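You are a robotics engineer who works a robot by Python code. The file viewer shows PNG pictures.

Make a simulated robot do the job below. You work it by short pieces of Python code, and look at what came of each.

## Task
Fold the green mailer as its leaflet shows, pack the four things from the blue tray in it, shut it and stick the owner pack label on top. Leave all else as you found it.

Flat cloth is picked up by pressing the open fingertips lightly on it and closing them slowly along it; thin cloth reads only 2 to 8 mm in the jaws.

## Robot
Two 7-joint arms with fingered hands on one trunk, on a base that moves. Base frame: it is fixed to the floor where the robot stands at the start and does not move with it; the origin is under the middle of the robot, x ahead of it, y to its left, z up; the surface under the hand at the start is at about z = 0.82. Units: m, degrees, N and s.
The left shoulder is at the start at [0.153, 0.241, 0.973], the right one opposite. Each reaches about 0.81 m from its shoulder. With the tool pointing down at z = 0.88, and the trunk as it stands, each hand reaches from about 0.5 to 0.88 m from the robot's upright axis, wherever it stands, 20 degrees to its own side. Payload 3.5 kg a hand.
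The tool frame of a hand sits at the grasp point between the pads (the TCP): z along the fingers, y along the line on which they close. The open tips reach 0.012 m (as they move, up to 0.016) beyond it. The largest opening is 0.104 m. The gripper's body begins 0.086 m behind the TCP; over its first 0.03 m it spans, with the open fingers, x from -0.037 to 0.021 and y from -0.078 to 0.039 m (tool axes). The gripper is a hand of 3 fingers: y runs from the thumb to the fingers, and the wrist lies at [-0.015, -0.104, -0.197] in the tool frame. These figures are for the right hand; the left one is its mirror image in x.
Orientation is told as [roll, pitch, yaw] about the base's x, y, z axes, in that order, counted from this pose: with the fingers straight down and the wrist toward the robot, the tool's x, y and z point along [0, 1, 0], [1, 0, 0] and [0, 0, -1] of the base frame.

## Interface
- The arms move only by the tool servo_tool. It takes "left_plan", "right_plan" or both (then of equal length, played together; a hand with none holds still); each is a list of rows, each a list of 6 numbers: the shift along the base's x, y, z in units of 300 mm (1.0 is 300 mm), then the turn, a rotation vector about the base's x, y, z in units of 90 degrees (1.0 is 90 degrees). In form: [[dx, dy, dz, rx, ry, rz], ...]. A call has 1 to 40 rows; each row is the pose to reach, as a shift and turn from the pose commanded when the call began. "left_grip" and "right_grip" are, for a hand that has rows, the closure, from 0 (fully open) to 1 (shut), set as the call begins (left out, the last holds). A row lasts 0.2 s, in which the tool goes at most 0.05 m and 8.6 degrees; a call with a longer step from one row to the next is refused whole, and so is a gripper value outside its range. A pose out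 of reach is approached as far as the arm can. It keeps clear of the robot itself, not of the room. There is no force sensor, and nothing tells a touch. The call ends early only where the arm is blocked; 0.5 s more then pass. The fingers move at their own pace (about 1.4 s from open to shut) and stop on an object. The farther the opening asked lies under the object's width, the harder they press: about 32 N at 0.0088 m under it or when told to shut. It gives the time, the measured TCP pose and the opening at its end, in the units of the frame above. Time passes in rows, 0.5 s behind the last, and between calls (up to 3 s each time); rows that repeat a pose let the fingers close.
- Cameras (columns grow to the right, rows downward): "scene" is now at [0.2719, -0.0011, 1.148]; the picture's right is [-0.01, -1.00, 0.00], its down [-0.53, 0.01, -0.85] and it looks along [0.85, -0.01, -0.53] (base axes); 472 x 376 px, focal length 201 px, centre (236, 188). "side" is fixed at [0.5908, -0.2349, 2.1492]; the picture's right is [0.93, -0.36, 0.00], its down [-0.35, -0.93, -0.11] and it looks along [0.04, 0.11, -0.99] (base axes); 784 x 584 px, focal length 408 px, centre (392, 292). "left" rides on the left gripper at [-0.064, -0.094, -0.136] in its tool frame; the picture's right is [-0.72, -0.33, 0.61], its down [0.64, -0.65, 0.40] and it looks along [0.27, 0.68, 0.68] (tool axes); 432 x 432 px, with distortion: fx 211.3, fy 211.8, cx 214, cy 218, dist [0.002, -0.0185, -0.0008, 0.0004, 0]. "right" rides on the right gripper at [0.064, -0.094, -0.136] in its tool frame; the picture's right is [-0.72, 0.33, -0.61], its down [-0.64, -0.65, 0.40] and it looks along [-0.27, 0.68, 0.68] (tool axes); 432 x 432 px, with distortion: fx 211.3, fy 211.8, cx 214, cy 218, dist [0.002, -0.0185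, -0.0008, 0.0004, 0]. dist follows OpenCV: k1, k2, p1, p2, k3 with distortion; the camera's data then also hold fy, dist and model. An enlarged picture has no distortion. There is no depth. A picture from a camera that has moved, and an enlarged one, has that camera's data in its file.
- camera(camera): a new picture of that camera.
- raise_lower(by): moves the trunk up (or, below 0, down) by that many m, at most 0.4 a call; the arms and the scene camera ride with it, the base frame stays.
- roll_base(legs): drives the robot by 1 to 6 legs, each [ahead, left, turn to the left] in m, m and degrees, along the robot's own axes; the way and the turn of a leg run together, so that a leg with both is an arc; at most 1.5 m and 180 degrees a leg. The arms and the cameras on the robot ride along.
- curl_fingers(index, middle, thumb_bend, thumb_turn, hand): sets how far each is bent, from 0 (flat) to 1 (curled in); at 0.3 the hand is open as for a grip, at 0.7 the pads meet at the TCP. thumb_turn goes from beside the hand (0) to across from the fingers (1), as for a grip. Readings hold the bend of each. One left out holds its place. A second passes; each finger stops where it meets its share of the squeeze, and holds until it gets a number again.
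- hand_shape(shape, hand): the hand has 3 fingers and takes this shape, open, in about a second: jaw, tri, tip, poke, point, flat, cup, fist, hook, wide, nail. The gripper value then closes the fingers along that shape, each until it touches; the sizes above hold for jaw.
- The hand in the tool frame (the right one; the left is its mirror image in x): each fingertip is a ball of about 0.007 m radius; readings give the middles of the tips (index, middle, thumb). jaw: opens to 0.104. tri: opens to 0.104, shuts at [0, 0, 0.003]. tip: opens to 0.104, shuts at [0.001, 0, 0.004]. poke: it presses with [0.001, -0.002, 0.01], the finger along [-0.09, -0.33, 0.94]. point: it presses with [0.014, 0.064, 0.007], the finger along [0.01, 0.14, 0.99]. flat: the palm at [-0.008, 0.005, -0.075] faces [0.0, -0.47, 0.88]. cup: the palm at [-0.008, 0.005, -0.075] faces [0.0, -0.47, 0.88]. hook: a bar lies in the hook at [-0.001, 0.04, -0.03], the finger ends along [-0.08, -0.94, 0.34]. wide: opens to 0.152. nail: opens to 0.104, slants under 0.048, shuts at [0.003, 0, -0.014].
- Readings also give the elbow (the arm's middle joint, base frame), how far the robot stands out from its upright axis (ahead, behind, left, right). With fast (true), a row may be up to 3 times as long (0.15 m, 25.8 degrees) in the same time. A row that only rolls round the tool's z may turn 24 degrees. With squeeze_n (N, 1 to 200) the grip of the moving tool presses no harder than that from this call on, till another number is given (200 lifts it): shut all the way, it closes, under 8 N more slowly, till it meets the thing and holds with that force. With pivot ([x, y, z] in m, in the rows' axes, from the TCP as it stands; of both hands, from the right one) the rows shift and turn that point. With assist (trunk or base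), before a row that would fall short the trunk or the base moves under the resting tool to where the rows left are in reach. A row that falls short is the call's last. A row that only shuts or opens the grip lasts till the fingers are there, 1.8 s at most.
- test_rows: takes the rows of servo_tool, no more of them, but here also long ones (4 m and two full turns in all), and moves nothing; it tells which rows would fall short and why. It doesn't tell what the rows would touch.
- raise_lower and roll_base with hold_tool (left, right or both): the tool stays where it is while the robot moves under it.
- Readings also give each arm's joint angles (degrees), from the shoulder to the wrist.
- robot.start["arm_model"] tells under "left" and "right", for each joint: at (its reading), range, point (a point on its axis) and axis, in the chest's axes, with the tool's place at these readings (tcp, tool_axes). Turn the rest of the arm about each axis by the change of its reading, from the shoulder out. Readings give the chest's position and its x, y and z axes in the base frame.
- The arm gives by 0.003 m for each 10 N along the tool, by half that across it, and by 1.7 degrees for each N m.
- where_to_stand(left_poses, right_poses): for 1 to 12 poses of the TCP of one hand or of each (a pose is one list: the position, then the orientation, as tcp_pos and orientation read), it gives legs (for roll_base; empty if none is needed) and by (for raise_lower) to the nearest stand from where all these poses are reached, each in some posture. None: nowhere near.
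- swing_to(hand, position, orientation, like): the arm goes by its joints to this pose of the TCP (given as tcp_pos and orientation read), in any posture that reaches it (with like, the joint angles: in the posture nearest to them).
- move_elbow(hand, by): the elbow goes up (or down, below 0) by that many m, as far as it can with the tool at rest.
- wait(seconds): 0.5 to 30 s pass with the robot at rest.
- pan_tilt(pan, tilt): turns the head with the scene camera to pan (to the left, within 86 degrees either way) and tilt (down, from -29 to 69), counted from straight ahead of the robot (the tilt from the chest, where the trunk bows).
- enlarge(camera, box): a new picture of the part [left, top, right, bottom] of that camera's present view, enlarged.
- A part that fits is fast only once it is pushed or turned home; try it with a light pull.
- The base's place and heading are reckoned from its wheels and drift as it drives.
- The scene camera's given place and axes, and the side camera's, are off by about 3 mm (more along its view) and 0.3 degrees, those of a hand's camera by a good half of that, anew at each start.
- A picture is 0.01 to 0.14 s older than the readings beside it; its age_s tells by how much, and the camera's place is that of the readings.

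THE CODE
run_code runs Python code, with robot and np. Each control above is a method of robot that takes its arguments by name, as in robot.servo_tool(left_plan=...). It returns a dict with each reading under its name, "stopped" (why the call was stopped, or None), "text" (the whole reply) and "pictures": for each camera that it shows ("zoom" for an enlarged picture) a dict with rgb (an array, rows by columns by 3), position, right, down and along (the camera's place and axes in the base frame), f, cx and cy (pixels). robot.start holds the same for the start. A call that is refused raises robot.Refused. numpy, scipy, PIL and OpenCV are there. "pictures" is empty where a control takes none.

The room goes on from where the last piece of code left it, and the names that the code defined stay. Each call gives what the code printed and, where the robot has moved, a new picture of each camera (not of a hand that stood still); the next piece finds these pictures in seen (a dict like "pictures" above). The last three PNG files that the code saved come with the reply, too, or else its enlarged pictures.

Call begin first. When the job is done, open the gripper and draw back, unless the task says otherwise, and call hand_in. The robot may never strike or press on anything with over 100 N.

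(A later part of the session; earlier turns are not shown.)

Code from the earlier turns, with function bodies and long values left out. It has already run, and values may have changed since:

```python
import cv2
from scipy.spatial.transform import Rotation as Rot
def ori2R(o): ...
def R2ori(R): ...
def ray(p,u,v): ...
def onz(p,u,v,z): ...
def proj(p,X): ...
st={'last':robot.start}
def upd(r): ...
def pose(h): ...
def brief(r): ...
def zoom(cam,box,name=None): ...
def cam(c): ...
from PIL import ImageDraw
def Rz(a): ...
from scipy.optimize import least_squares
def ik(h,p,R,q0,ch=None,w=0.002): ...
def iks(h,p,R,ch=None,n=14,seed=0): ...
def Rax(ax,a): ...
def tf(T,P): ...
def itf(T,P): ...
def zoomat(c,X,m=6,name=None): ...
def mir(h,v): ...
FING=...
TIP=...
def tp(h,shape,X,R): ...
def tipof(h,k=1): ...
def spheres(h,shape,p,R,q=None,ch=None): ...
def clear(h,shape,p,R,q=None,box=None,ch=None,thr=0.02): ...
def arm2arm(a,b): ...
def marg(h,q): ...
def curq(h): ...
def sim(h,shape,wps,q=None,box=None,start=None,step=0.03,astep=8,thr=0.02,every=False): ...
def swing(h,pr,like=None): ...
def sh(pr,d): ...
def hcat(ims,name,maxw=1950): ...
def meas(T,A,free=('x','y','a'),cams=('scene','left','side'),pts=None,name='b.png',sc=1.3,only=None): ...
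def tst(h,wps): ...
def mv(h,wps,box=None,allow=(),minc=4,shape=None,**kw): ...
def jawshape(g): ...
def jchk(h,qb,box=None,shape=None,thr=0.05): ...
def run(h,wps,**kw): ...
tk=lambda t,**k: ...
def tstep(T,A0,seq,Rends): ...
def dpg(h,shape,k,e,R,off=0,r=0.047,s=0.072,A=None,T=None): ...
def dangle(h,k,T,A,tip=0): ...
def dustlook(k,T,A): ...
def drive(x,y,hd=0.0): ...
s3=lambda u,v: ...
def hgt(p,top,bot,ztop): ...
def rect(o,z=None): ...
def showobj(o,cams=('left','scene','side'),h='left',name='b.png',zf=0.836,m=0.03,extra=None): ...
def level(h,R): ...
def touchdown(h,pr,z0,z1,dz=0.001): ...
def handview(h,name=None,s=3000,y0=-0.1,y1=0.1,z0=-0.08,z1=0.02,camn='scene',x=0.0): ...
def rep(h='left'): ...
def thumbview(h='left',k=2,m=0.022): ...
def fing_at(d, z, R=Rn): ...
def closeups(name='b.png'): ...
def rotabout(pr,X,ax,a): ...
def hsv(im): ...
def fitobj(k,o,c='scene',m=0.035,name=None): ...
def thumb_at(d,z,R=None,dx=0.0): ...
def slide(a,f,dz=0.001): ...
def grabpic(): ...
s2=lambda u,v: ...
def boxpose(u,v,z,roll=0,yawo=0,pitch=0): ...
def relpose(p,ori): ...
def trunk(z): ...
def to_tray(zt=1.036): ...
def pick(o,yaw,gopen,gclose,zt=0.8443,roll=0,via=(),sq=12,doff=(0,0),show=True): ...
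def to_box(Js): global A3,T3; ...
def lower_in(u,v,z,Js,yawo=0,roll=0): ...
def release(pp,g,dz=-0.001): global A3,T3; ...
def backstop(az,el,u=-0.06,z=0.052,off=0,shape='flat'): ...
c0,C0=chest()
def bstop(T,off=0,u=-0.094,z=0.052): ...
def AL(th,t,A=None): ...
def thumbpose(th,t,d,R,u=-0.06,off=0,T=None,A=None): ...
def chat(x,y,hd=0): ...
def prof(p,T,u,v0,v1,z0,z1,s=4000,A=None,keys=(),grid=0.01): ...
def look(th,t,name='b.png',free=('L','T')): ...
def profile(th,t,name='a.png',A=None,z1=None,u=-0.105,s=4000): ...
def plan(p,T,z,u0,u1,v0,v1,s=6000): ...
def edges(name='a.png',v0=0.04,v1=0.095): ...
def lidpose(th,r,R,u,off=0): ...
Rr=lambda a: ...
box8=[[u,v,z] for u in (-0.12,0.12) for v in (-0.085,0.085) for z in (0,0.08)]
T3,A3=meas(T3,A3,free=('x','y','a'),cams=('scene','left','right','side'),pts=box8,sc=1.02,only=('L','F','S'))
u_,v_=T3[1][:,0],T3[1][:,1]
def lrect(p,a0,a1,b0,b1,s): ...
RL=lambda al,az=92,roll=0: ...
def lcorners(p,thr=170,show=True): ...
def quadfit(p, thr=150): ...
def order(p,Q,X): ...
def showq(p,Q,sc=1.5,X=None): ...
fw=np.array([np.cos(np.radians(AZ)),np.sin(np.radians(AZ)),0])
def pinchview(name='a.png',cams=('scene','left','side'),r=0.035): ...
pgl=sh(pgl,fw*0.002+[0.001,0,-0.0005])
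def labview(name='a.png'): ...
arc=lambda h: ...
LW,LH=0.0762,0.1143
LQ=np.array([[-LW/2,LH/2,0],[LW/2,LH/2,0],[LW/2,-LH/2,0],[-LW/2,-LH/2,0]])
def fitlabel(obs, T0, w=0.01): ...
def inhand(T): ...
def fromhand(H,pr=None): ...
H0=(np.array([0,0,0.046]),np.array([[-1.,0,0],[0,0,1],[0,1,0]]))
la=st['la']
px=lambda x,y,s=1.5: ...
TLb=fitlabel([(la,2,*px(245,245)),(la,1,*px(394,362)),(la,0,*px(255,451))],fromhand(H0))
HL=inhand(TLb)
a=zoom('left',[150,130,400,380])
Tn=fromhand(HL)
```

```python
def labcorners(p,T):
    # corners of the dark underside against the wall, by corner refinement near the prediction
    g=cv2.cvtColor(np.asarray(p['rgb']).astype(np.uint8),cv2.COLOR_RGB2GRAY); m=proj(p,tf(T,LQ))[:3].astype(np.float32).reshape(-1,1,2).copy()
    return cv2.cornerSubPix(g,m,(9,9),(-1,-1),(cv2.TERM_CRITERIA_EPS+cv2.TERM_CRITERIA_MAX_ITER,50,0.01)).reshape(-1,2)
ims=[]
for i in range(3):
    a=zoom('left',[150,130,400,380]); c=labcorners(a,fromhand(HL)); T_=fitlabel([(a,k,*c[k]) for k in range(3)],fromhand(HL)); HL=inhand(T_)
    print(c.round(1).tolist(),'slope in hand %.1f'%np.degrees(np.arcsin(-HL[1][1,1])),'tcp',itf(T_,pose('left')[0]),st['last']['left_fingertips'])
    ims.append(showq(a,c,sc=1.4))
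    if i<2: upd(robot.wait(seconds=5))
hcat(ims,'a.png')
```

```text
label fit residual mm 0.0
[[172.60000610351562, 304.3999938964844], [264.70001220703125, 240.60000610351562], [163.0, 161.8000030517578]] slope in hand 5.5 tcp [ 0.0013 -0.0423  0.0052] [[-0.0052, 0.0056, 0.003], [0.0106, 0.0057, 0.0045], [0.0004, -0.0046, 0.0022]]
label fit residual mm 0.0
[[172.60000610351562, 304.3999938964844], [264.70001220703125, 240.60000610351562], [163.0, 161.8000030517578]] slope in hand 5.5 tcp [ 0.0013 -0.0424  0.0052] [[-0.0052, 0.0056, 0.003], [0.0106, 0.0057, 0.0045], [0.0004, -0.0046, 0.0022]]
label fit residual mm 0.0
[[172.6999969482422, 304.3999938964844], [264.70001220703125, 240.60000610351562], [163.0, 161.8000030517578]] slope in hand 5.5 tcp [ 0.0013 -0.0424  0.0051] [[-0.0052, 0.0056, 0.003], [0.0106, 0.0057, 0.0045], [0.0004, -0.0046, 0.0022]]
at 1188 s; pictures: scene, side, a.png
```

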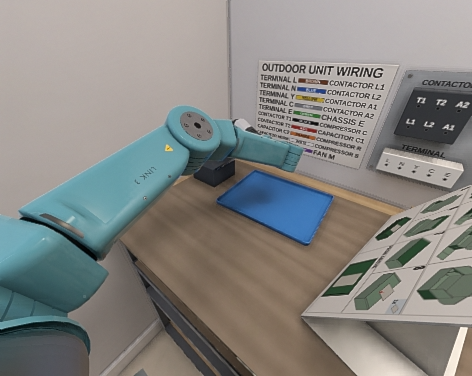

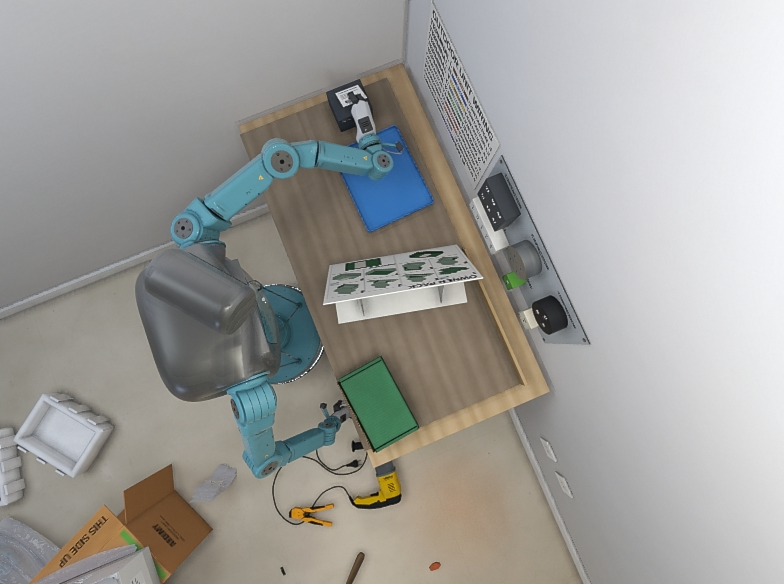

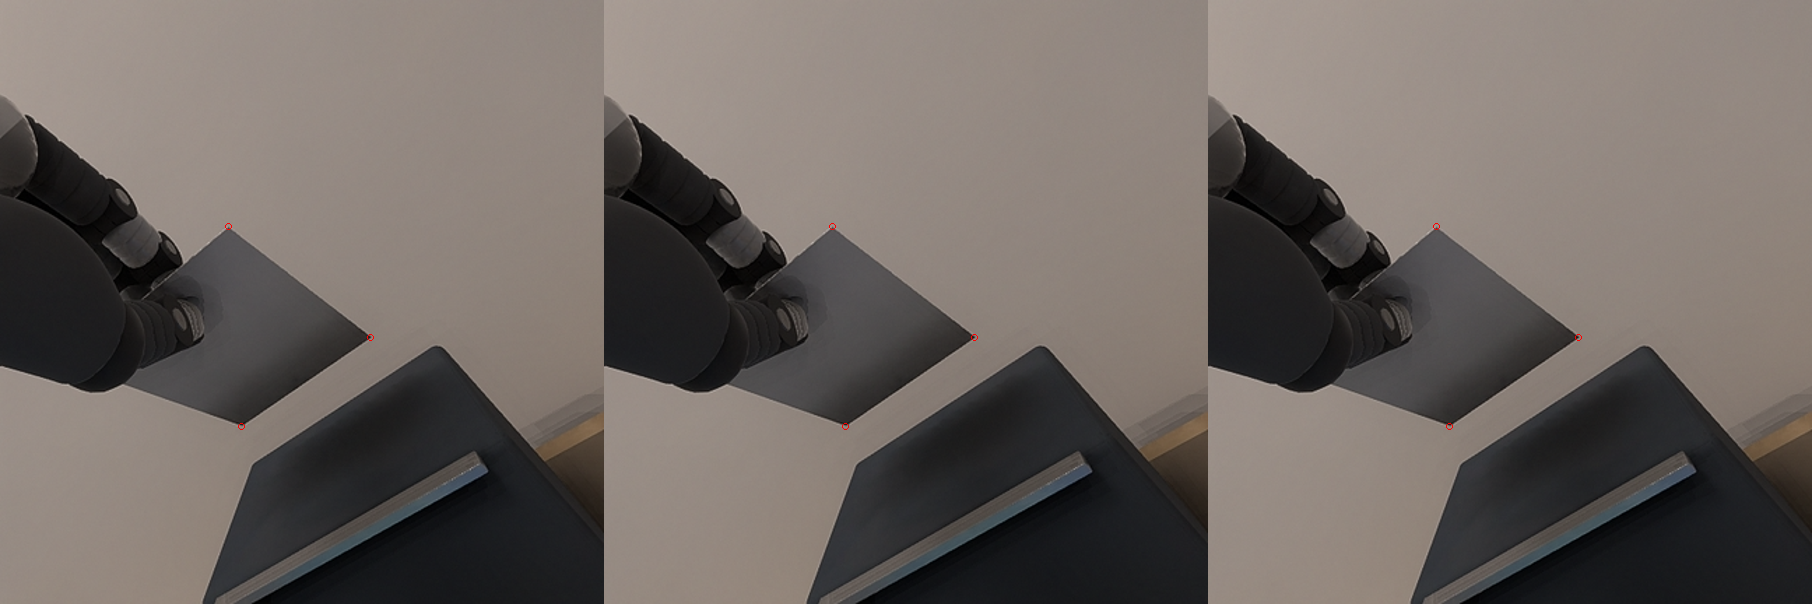

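```python
J1=jawshape(0.98)
pts=tf(HL,np.array([[a,b,0] for a in np.linspace(-LW/2,LW/2,6) for b in np.linspace(-LH/2,LH/2,8)]))
FING['lab']=list(FING[J1])+[np.r_[mir('left',p)*1000,1.0] for p in pts]; TIP['lab']=TIP[J1]
ps=cam('side')
for n,(u,v) in dict(bag1=(237,468),bag2=(192,498),bag3=(225,485),box=(212,535),foam=(112,428),cord=(274,490),cord2=(290,459),cord3=(315,435),nail=(262,461)).items(): print(n,onz(ps,u,v,0.0).round(2))
W1=[(np.array([0.745,0.42,1.03]),RL(36,88)),(np.array([0.75,0.33,1.04]),RL(40,50))]
sim('left','lab',W1,thr=0.08); print(tst('left',W1))
def place_pose(T,al,h0,du=0,dv=0,dyaw=0,H=None):
    # hand pose that puts the label's far edge h0 above its place on the lid, label sloping by al
    H=H or HL; u_,v_=T[1][:,0],T[1][:,1]
    Rf=Rz(dyaw)@np.stack([-u_,-v_,[0,0,1.]],1); Rs=Rf@Rax((1,0,0),-al)
    Xf=tf(T,[-0.0197+du,VFAR+dv,ZLID+h0]); c=Xf-Rs@np.array([0,LH/2,0])
    R=Rs@H[1].T; return (c-R@H[0],R)
VFAR=-0.0713+0.0135; ZLID=0.0742
pp=place_pose(T3,18,0); print(pp[0],R2ori(pp[1]),clear('left',J1,*pp,box=(T3,A3),thr=0.03))
```

```text
bag1 [-0.37 -0.56  0.  ]
bag2 [-0.63 -0.62  0.  ]
bag3 [-0.45 -0.62  0.  ]
box [-0.59 -0.82  0.  ]
foam [-0.9  -0.15  0.  ]
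cord [-0.23 -0.73  0.  ]
cord2 [-0.11 -0.62  0.  ]
cord3 [ 0.05 -0.55  0.  ]
nail [-0.24 -0.57  0.  ]
left rows 7 ikerr 0.00 margin 2 q_end [ 143.   29. -138.  104.   39.  -99.  122.] {'disp': 39, 'label': 37}
True
[ 0.4497 -0.4294  0.9429] [  1.5069 -77.5464   6.9283] {'F': 7, 'L': 10, 'T': 10}
at 1188 s; pictures: scene, side
```

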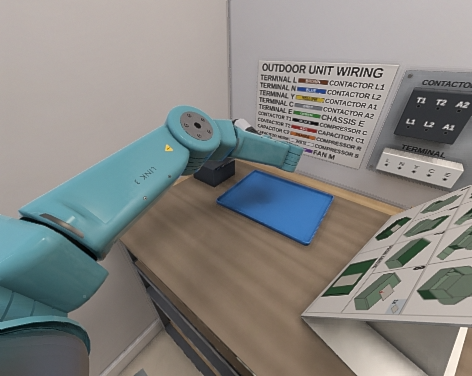

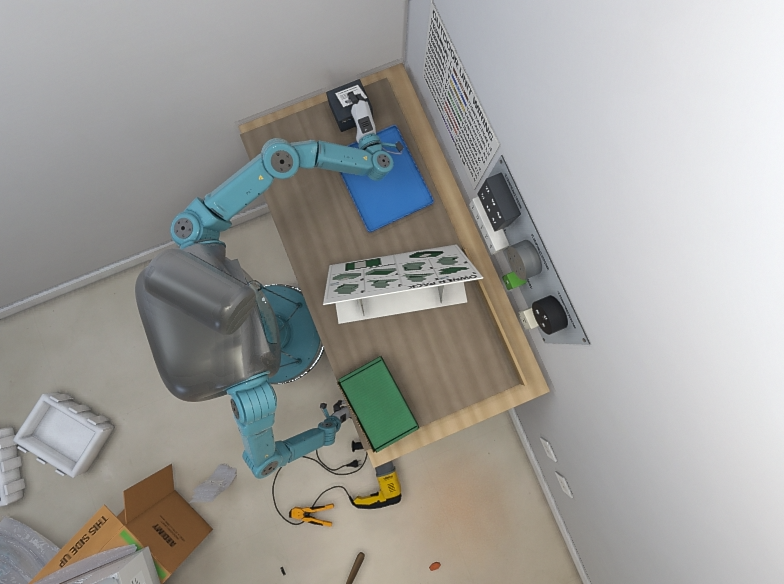

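```python
def chb(x,y,hd=0): return (np.array([x,y,1.11])+Rz(hd)@[0.0755,0,0],Rz(hd)@C0)
Xp=tf(T3,[-0.0197,VFAR+0.006,ZLID+0.0075])
for (x,y,hd) in ((-0.17,-0.31,0),(-0.20,-0.29,0),(-0.17,-0.30,-12),(-0.13,-0.31,0)):
    ch=chb(x,y,hd); print('base',x,y,hd)
    s=iks('left',*pp,ch=ch,n=6)
    for a in s[:2]: print('  L',a,clear('left',J1,*pp,a[1],ch=ch,thr=0.08))
    if not s: continue
    Sl=spheres('left',J1,*pp,s[0][1],ch)
    for o_ in ([25,-10,30],[35,0,20],[20,-15,55]):
        pr=tp('right','point',Xp,ori2R(o_)); q,e=ik('right',*pr,np.array([60,40,-20,90,60,-80,0.]),ch)
        print('  R',o_,q.round(0),round(e,2),arm2arm(Sl,spheres('right','point',*pr,q,ch)))
```

```text
base -0.17 -0.31 0
  L (6.0, array([ 72., -17., -97.,  58., 129.,  94., -78.]), array([ 0.16, -0.19,  0.96])) {'board': 70}
  L (2.0, array([ 49., -21., -62.,  58., -92., -72.,  95.]), array([ 0.1 , -0.2 ,  0.89])) {'board': 70}
  R [25, -10, 30] [ 64.  22. -22.  72.  67. -74.  -7.] 0.0 24
  R [35, 0, 20] [ 66.  21. -22.  71.  65. -79.  10.] 0.0 18
  R [20, -15, 55] [ 85.  12. -16.  24.  73. -84. -56.] 0.01 49
base -0.2 -0.29 0
base -0.17 -0.3 -12
  L (12.0, array([ 42., -11., -52.,  74., -96., -71.,  86.]), array([ 0.11, -0.19,  0.86])) {'board': 70}
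  L (10.0, array([  39.,  -13.,  -47.,   74., -101.,  -67.,   87.]), array([ 0.1 , -0.2 ,  0.86])) {'board': 70}
  R [25, -10, 30] [ 77.   3. -26.  47.  66. -72. -20.] 0.0 24
  R [35, 0, 20] [ 78.   2. -26.  46.  63. -75.  -2.] 0.0 18
  R [20, -15, 55] [ 93.  -0. -50.  11. 103. -72. -62.] 3.17 49
base -0.13 -0.31 0
  L (8.0, array([  72.,  -15., -102.,   68.,  131.,  102.,  -82.]), array([ 0.21, -0.18,  0.96])) {'board': 70}
  L (2.0, array([  39.,  -21.,  -59.,   68., -100.,  -69.,   89.]), array([ 0.1 , -0.2 ,  0.87])) {'board': 70}
  R [25, -10, 30] [ 58.  26. -21.  86.  68. -75.   0.] 0.0 24
  R [35, 0, 20] [ 59.  25. -21.  85.  66. -80.  17.] 0.0 18
  R [20, -15, 55] [ 70.  19. -18.  55.  78. -86. -40.] 0.0 49
at 1188 s; pictures: none, as the robot has not moved
```

```python
g=np.random.default_rng(1)
for (x,y,hd) in ((-0.15,-0.32,-15),(-0.13,-0.32,-20)):
    ch=chb(x,y,hd); s=iks('left',*pp,ch=ch,n=8); print('base',x,y,hd,s[:3])
    Sl=spheres('left',J1,*pp,s[0][1],ch); Sl2=spheres('left',jawshape(0.9),*sh(pp,v_*0.04),s[0][1],ch); res=[]
    for i in range(60):
        o_=np.array([25,-15,30])+g.uniform(-25,25,3); pr=tp('right','point',Xp,ori2R(o_)); q,e=ik('right',*pr,np.array([70,15,-22,60,66,-75,0.]),ch)
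        if e<0.1 and q[3]>35:
            S_=spheres('right','point',*pr,q,ch); res.append((min(arm2arm(Sl,S_),arm2arm(Sl2,S_)),o_.round(0),marg('right',q),q.round(0)))
    res.sort(key=lambda a:-a[0])
    for a in res[:4]: print('  R',a)
```

```text
base -0.15 -0.32 -15 [(19.0, array([ 36.,  -4., -51.,  87., -95., -72.,  81.]), array([ 0.12, -0.19,  0.84])), (15.0, array([  32.,   -8.,  -45.,   87., -101.,  -66.,   82.]), array([ 0.1 , -0.2 ,  0.83])), (9.0, array([  27.,  -14.,  -38.,   87., -110.,  -59.,   85.]), array([ 0.07, -0.22,  0.83]))]
  R (45, array([ 10., -36.,  48.]), 21, array([ 67.,  -2., -17.,  46.,  79., -62., -61.]))
  R (42, array([ 26., -34.,  36.]), 20, array([ 67.,  -3., -15.,  44.,  80., -63., -52.]))
  R (37, array([ 10., -27.,  43.]), 24, array([ 67.,   2., -26.,  57.,  70., -61., -40.]))
  R (34, array([ 35., -31.,  25.]), 22, array([ 60.,  -1., -18.,  56.,  77., -58., -35.]))
base -0.13 -0.32 -20 [(23.0, array([ 32.,   0., -49.,  95., -96., -75.,  77.]), array([ 0.15, -0.19,  0.83])), (19.0, array([  27.,   -4.,  -43.,   95., -102.,  -68.,   78.]), array([ 0.12, -0.2 ,  0.82])), (13.0, array([  22.,  -10.,  -36.,   95., -110.,  -60.,   81.]), array([ 0.09, -0.22,  0.82]))]
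  R (42, array([ 14., -35.,  42.]), 17, array([ 65.,  -6., -21.,  50.,  77., -60., -54.]))
  R (42, array([ 13., -26.,  46.]), 16, array([ 74.,  -6., -24.,  41.,  74., -66., -51.]))
  R (41, array([  1., -37.,  53.]), 17, array([ 66.,  -6., -21.,  48.,  78., -60., -67.]))
  R (39, array([ 18., -37.,  37.]), 17, array([ 61.,  -5., -20.,  54.,  77., -57., -52.]))
at 1188 s; pictures: none, as the robot has not moved
```

```python
def labcheck(name=None):
    global HL
    a=zoom('left',[150,130,400,380]); im=showq(a,None,sc=1.2,X=tf(fromhand(HL),LQ))
    if name: im.save(name)
    return im
mv('left',W1,shape='lab',minc=20,step=0.025,astep=6,hold=1); rep(); print(st['last']['left_joint angles'],st['last']['left_elbow'])
drive(-0.14,-0.018); print(pose('left')[0],st['last']['left_elbow'])
W2=[(np.array([0.53,0.26,1.06]),RL(40,25)),(np.array([0.53,0.16,1.06]),RL(35,12))]
sim('left','lab',W2,thr=0.1); print(tst('left',W2)); labcheck('a.png');
```

```text
left clear {} arms 365 reach True
w 0.0004 err [0.0008 0.0009 0.0011] tips [[0.7586, 0.332, 1.0434], [0.7473, 0.3432, 1.0426], [0.7497, 0.3302, 1.0362]] [0.71, 0.7, 0.71, 1.0]
[138.7, 32.9, -132.0, 104.0, 33.7, -102.2, 117.0] [0.4299, 0.3658, 1.1994]
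base [-0.1315, -0.0214, 0.1] stands out [0.682, 0.24, 0.462, 0.506]
[0.5259 0.3304 1.0411] [0.2077, 0.3673, 1.1956]
left rows 8 ikerr 0.00 margin 15 q_end [ 141.   31. -129.  118.   16.  -85.  119.] {}
True
at 1193 s; pictures: scene, right, left, side, a.png
```

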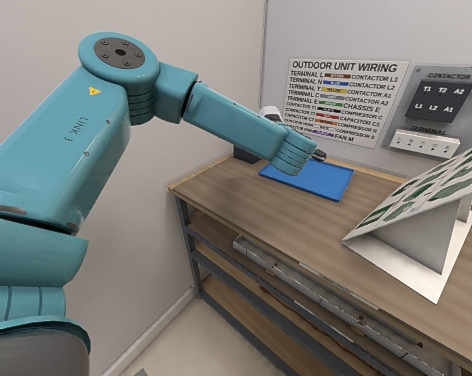

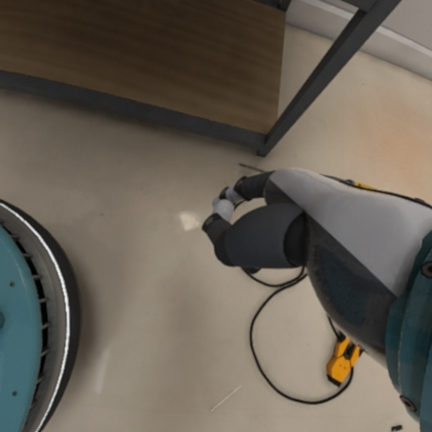

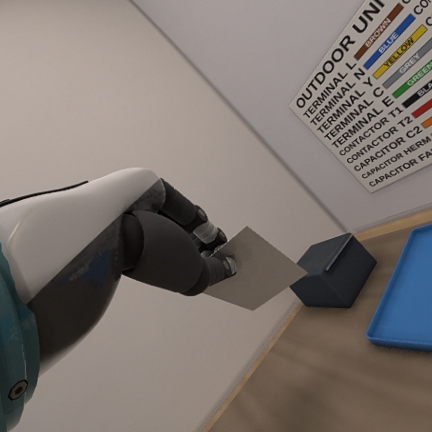

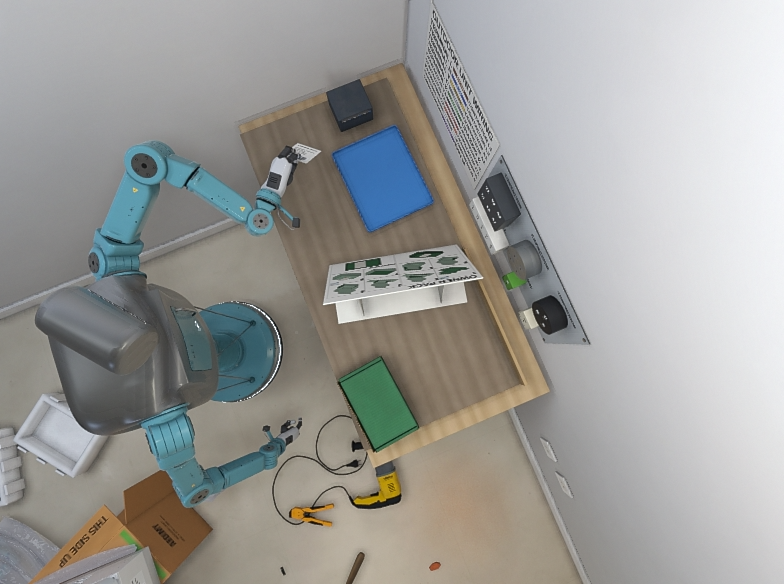

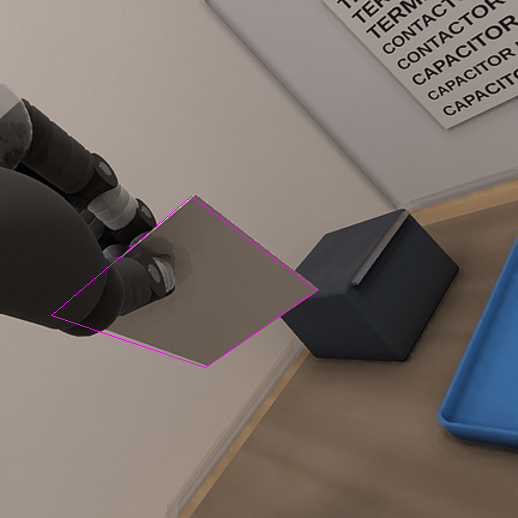

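```python
mv('left',W2,shape='lab',minc=40,step=0.025,astep=6,hold=1); print(st['last']['left_joint angles'],st['last']['left_elbow'])
r=trunk(1.256); brief(r); Pz=spheres('left','lab',*pose('left'),curq('left')); m=Pz[0][:,0]+Pz[1]>0.42; print('lowest part beyond x=0.42',(Pz[0][m,2]-Pz[1][m]).min())
assert (Pz[0][m,2]-Pz[1][m]).min()>1.125
drive(-0.14,-0.32); upd(robot.pan_tilt(pan=5,tilt=42)); brief(st['last']); print(clear('left','lab',*pose('left'),curq('left'),thr=0.15))
labcheck('a.png');
```

```text
left clear {} arms 365 reach True
[136.7, 33.5, -122.6, 117.7, 14.5, -86.1, 113.3] [0.209, 0.3671, 1.1911]
t=1198.5 stopped=None
 left [0.5295 0.16   1.2453] [  0.  -55.1  11.9] w=0.0004 q=[ 73.8  30.2 -58.9 103.  -11.4 -77.   67. ]
 right [ 0.0492 -0.4067  0.5897] [ 16.8  27.8 -18.5] w=0.0960 q=[-17.2  35.4 -10.   67.7  62.1 -33.1   4. ]
lowest part beyond x=0.42 1.1753352443725413
base [-0.1468, -0.3161, -0.3] stands out [0.684, 0.24, 0.443, 0.505]
t=1202.2 stopped=None
 left [ 0.5213 -0.1383  1.2449] [  0.  -55.2  11.7] w=0.0004 q=[ 73.9  30.2 -58.9 103.  -11.4 -77.   67.1]
 right [ 0.0397 -0.7026  0.5887] [ 16.7  27.8 -18.7] w=0.0960 q=[-17.1  35.3 -10.   67.6  62.  -33.1   3.9]
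{'leaflet': 78}
at 1202 s; pictures: scene, right, left, side, a.png
```

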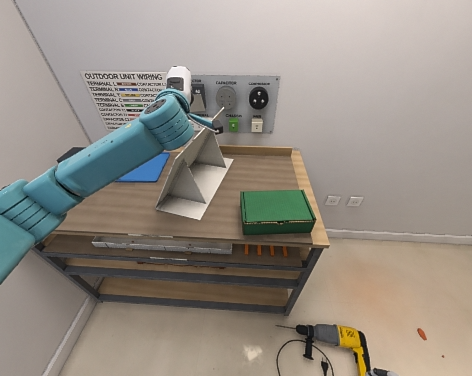

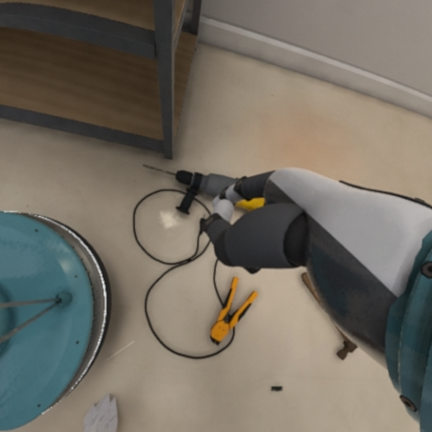

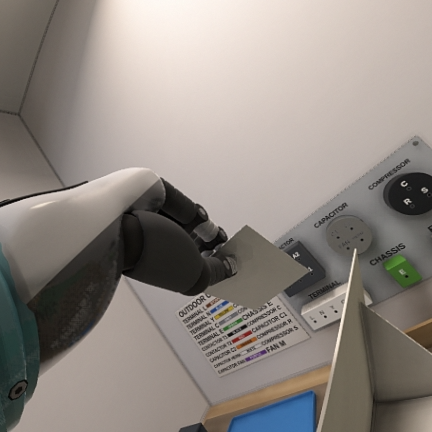

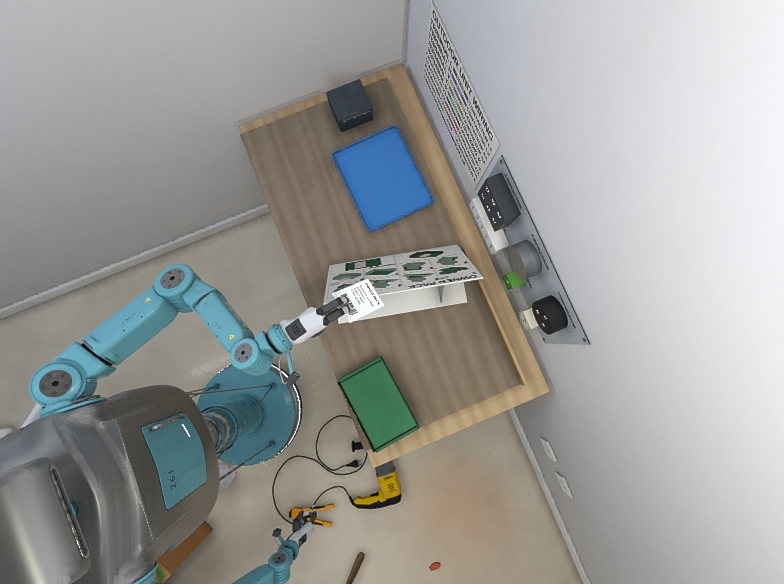

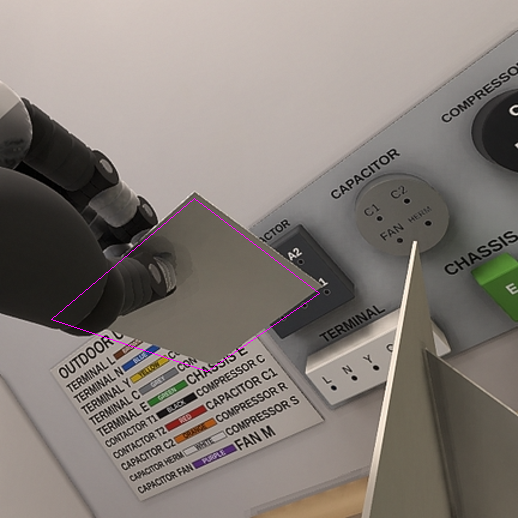

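```python
drive(-0.14,-0.32,-16); print(pose('left')[0],R2ori(pose('left')[1]))
mv('left',[(np.array([0.49,-0.38,1.21]),RL(30,3))],shape='lab',minc=40,step=0.025,astep=6)
r=trunk(1.107); brief(r); print(r['left_elbow'],r['stands out'],clear('left','lab',*pose('left'),curq('left'),box=(T3,A3),thr=0.15))
upd(robot.pan_tilt(pan=8,tilt=32))
T3b=T3
T3,A3=meas(T3,A3,free=('x','y','a'),cams=('scene',),pts=box8,name=None); print(itf(T3b,T3[0]))
meas(T3,A3,free=(),cams=('scene','left','side'),pts=box8,only=('L','F','S')); labcheck('a.png');
```

```text
base [-0.14, -0.3192, -15.7] stands out [0.684, 0.24, 0.443, 0.505]
[ 0.5503 -0.3264  1.2464] [  0.  -55.2  -3.6]
left clear {} arms 354 reach True
t=1207.6 stopped=None
 left [ 0.4891 -0.3814  1.0603] [  0.1 -59.8   2.8] w=0.0004 q=[ 45.6  -4.6 -35.3 114.5 -54.4 -73.   37.7]
 right [-0.0653 -0.7419  0.4382] [ 16.6  27.9 -34.2] w=0.0960 q=[-17.6  35.8  -8.   71.6  64.1 -29.5   2. ]
[0.1846, -0.2029, 0.8661] [0.641, 0.24, 0.299, 0.505] {'table': 148, 'board': 138, 'F': 125, 'B': 92, 'L': 92, 'T': 137, 'EFp': 126, 'EBp': 112, 'Sp': 112, 'Rp': 109, 'Ip': 109, 'Dp': 107, 'EBm': 130, 'Sm': 131, 'Rm': 127, 'Im': 127, 'Dm': 123}
fit {'x': 0.4835, 'y': -0.4074, 'a': 96.5} cost 0.0068
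[-0.0035 -0.001   0.    ]
at 1209 s; pictures: scene, right, left, side, b.png, a.png
```

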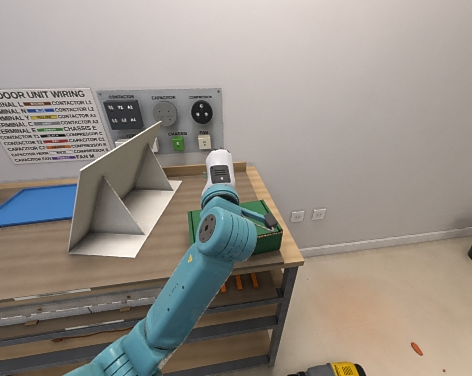

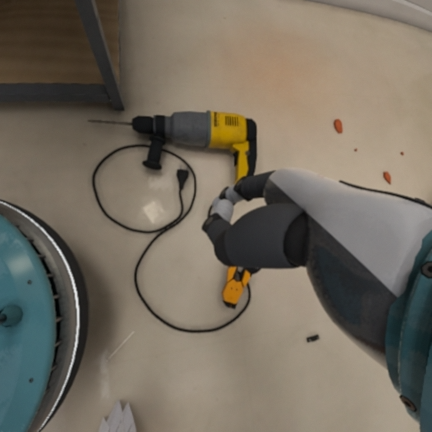

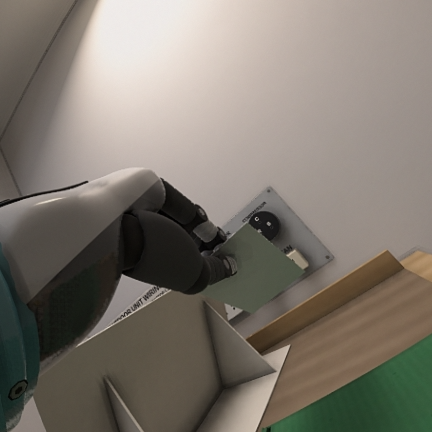

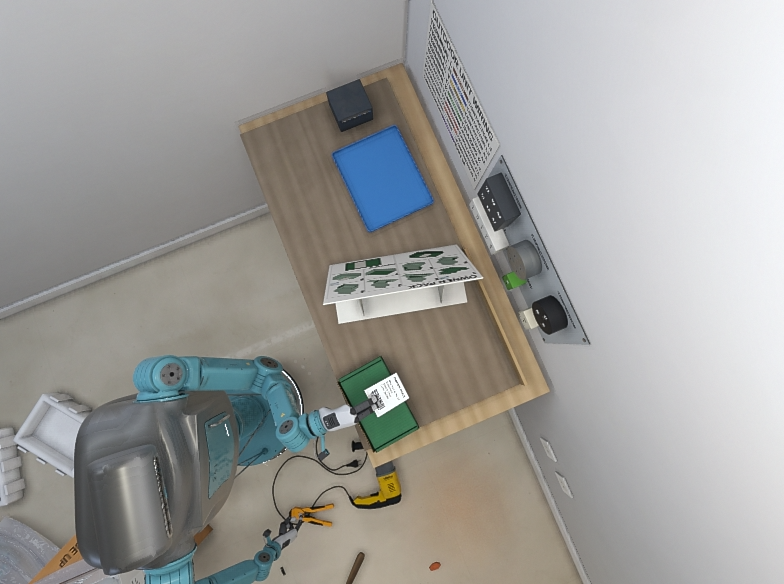

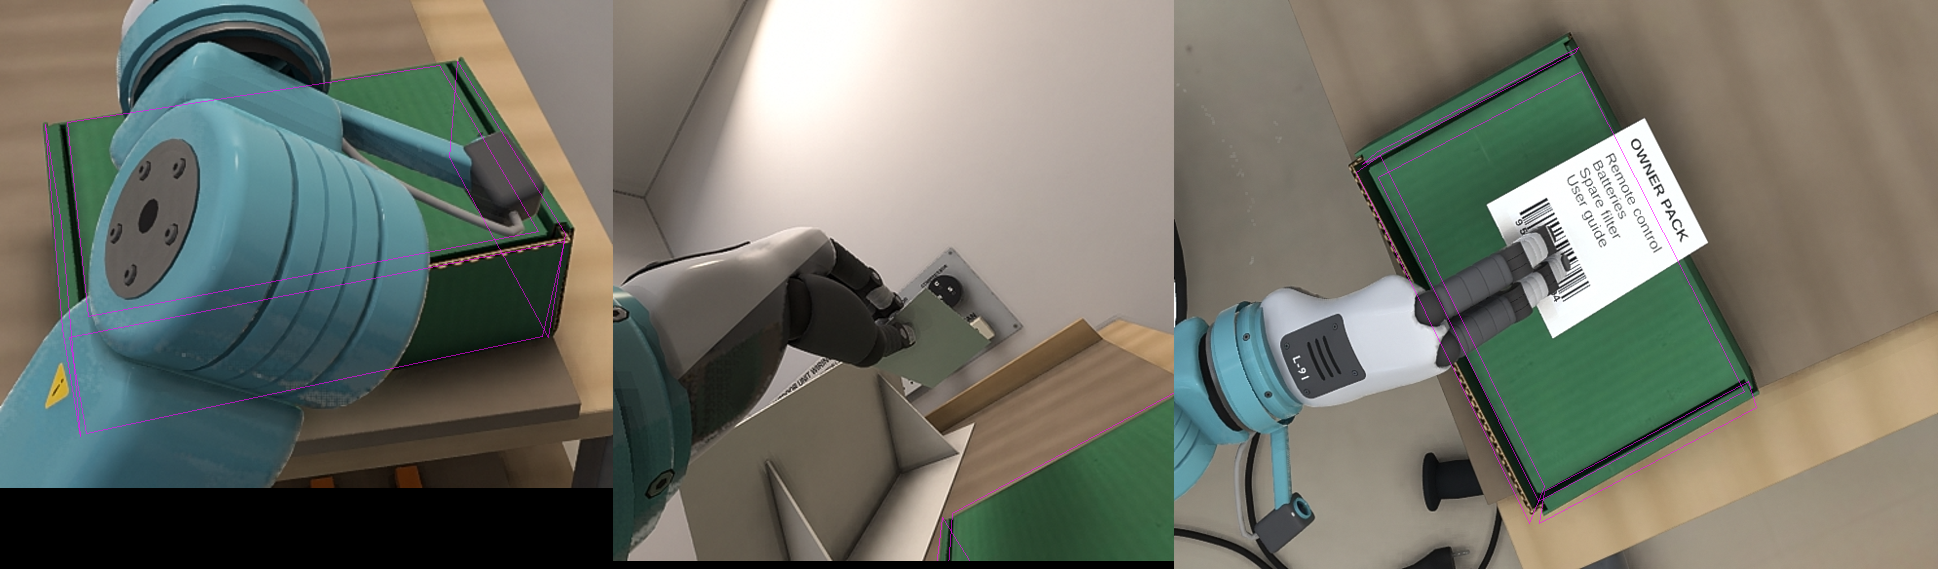

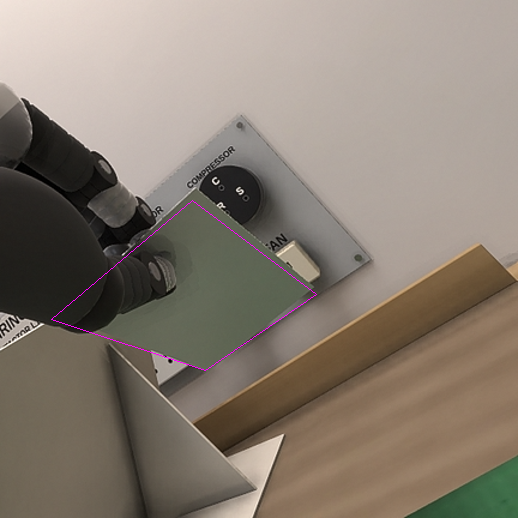

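```python
ph=place_pose(T3,18,0.03)
sim('left','lab',[sh(ph,[0,0,0.03]),ph,sh(ph,[0,0,-0.028])],box=(T3,A3),thr=0.06)
mv('left',[sh(ph,[0,0,0.03]),ph],shape='lab',box=(T3,A3),minc=15,step=0.02,astep=5,hold=1); rep(); print(st['last']['left_joint angles'],st['last']['left_elbow'])
mid2=(np.array([0.36,-0.66,0.97]),ori2R([45,-20,20])); qb,e=ik('right',*mid2,np.array([30,20,0,80,90,-70,-10.])); print(qb.round(0),e)
jchk('right',qb,box=(T3,A3),shape='point',thr=0.15)
```

```text
left rows 5 ikerr 0.00 margin 19 q_end [ 38.  -1. -56.  90. -91. -77.  79.] {'L': 2, 'F': 9, 'B': 11, 'T': 12, 'Rm': 51, 'Im': 51, 'Dm': 46, 'EBm': 55, 'Sm': 58}
left clear {} arms 294 reach True
left err [ 0.0007  0.0009 -0.0034] 0.2
w 0.0000 err [ 0.0007  0.0009 -0.0034] tips [[0.4573, -0.4362, 0.975], [0.4543, -0.421, 0.9742], [0.4524, -0.4316, 0.9637]] [0.71, 0.71, 0.7, 1.0]
[41.6, -0.2, -57.1, 93.1, -87.2, -78.1, 74.9] [0.1644, -0.1791, 0.8464]
[ 55.  28.  -4.  82.  93. -87.  -9.] 0.0004898154269745787
joint path {'table': 77, 'board': 135, 'base': 131, 'F': 115, 'EFm': 116, 'Sm': 113, 'Im': 121, 'T': 131, 'Rm': 114, 'L': 125, 'Dm': 126} 145
at 1211 s; pictures: scene, left, side
```

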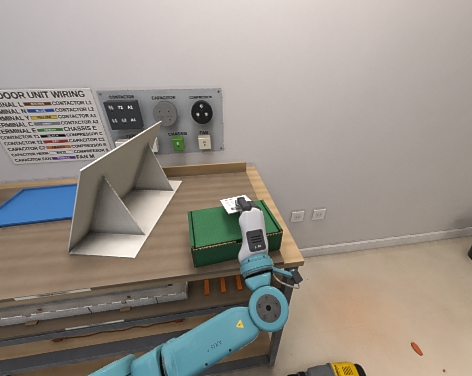

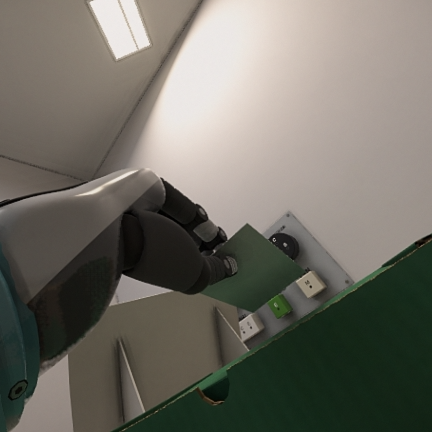

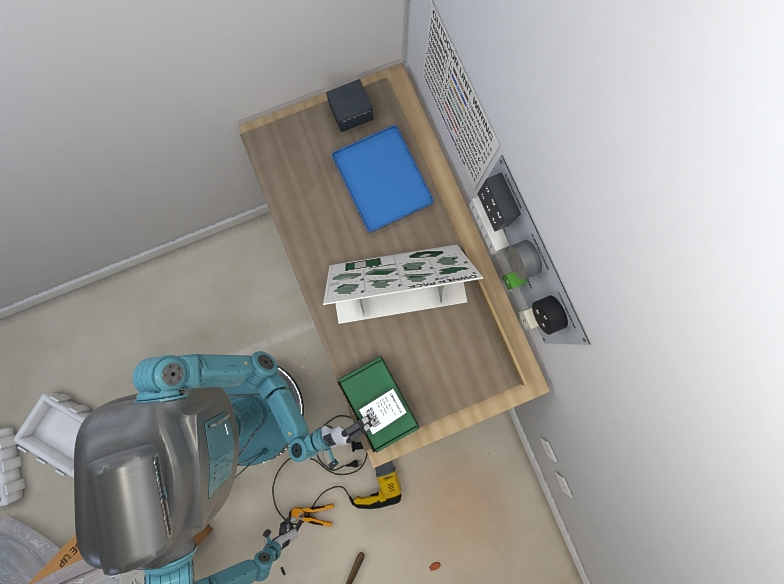

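```python
swing('right',mid2,like=qb)
RPn=ori2R([18,-30,40]); u_,v_=T3[1][:,0],T3[1][:,1]
pr0=tp('right','point',tf(T3,[-0.095,VFAR+0.006,ZLID+0.0075+0.02]),RPn)
mv('right',[pr0],shape='point',box=(T3,A3),minc=12,hold=2); rep('right'); print(st['last']['right_joint angles'])
def lidview(name='b.png',cams=('scene','right','side'),sc=dict(scene=1.4,right=1.4,side=0.9),X=None,model=True):
    ims=[]; Z={}
    for c in cams:
        p=zoomat(c,tf(T3,np.array([[u,v,z] for u in (-0.12,0.12) for v in (-0.08,0.08) for z in (0.07,0.10)])),m=2); Z[c]=p
        im=showq(p,None,sc=sc[c],X=X); d=ImageDraw.Draw(im)
        if model:
            m=(proj(p,tf(T3,np.array([[.106,-.0713,ZLID],[-.106,-.0713,ZLID],[-.106,.069,ZLID-0.001],[.106,.069,ZLID-0.001]])))+0.5)*sc[c]-0.5; d.line([tuple(x) for x in m]+[tuple(m[0])],fill=(255,255,0))
        ims.append(im)
    hcat(ims,name); return Z
Z=lidview(X=tf(fromhand(HL),LQ))
```

```text
t=1213.2 stopped=None
 left [ 0.4516 -0.4315  0.9695] [  1.7 -77.6   5.9] w=0.0000 q=[ 42.4   0.2 -58.   93.2 -86.2 -79.1  74.8]
 right [ 0.3617 -0.6613  0.971 ] [ 45.  -19.8  20. ] w=0.0960 q=[ 55.2  28.5  -4.4  81.1  93.4 -86.7  -8.9]
right clear {'Sm': 19, 'Rm': 19} arms 106 reach True
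w 0.0960 err [ 0.0009 -0.     -0.0004] tips [[0.547, -0.4953, 0.9331], [0.5071, -0.5795, 0.9409], [0.5174, -0.5258, 0.9408]] [0.29, 1.0, 0.98, 0.88]
[72.6, 5.2, -17.7, 43.6, 80.6, -69.3, -51.8]
scaled 0.9903504316912138
at 1215 s; pictures: scene, right, side, b.png
```

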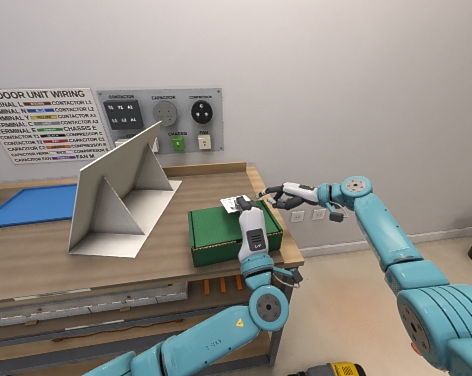

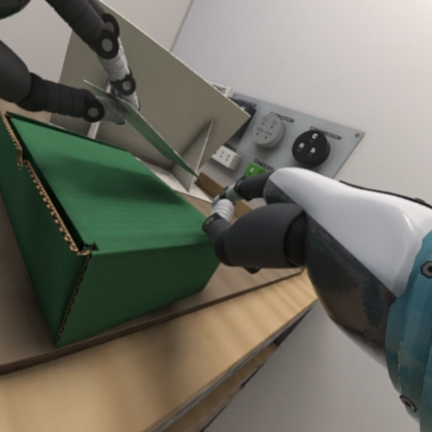

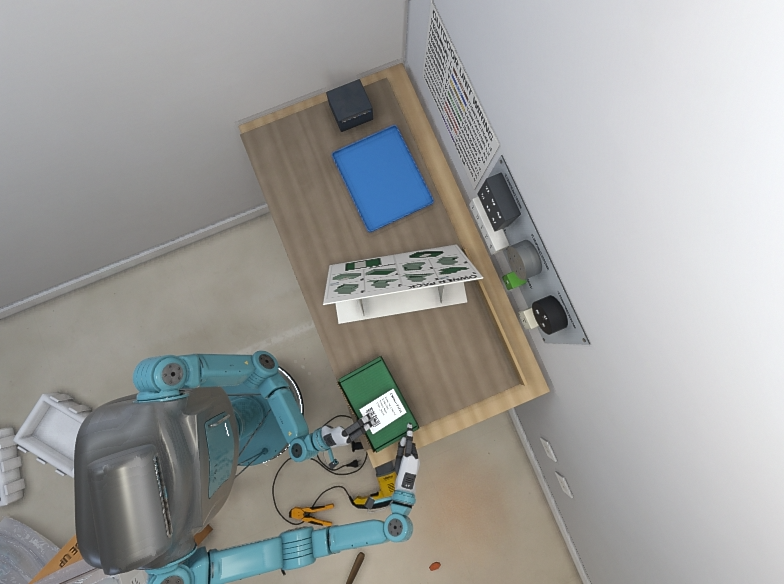

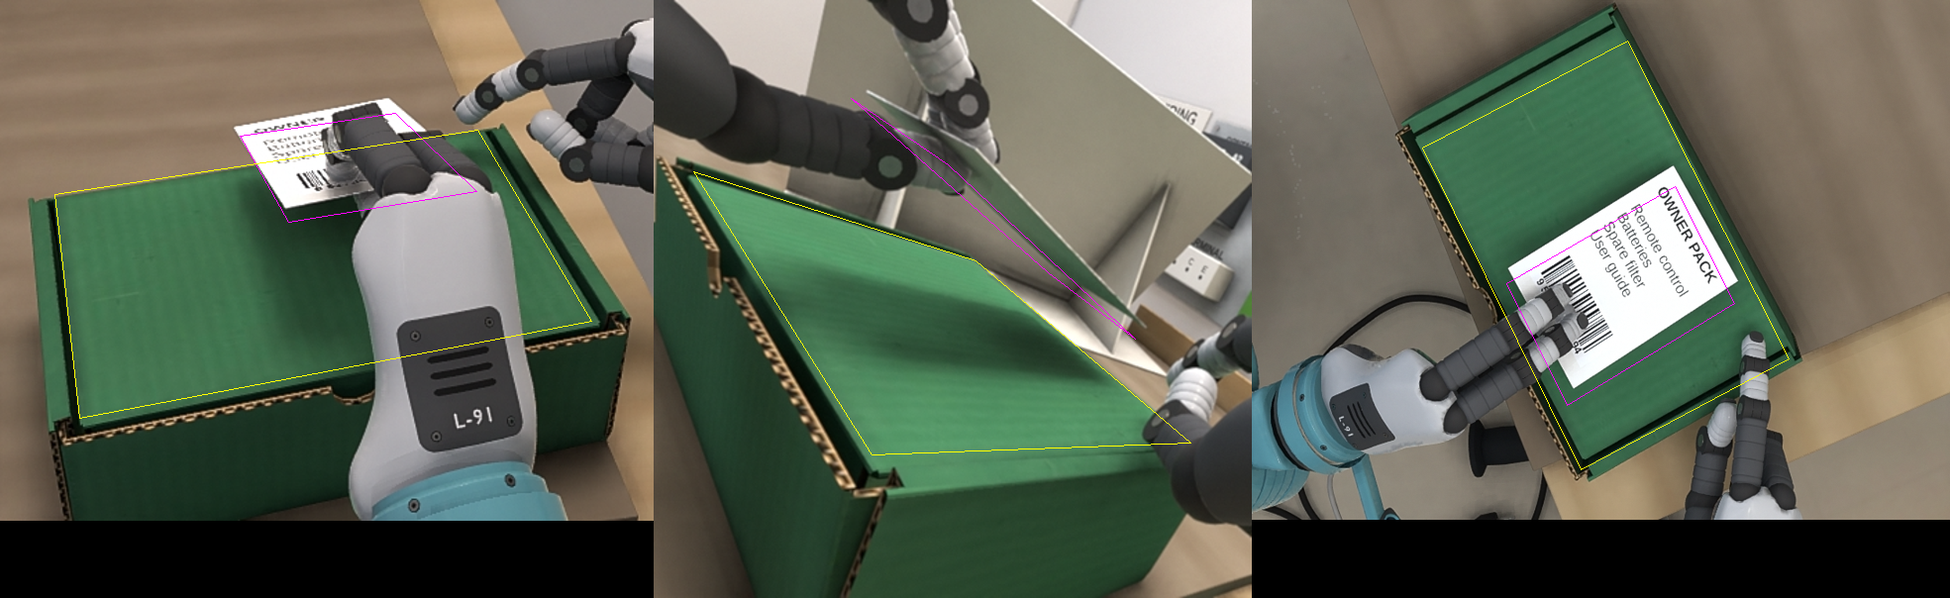

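```python
def planview(c,u0=-0.125,u1=0.13,v0=-0.115,v1=0.085,s=5000,z=None):
    z=ZLID if z is None else z
    p=zoomat(c,tf(T3,np.array([[u,v,z] for u in (u0,u1) for v in (v0,v1)])),m=0); return p,plan(p,T3,z,u0,u1,v0,v1,s=s)
pS,im=planview('side',v0=-0.085); im.save('a.png')
pC,im=planview('scene',v0=-0.125); im.save('b.png')
print(itf(T3,pS['position']),itf(T3,pC['position']))
```

```text
[ 0.1592 -0.1263  1.3162] [0.0951 0.4195 0.4489]
at 1215 s; pictures: a.png, b.png
```

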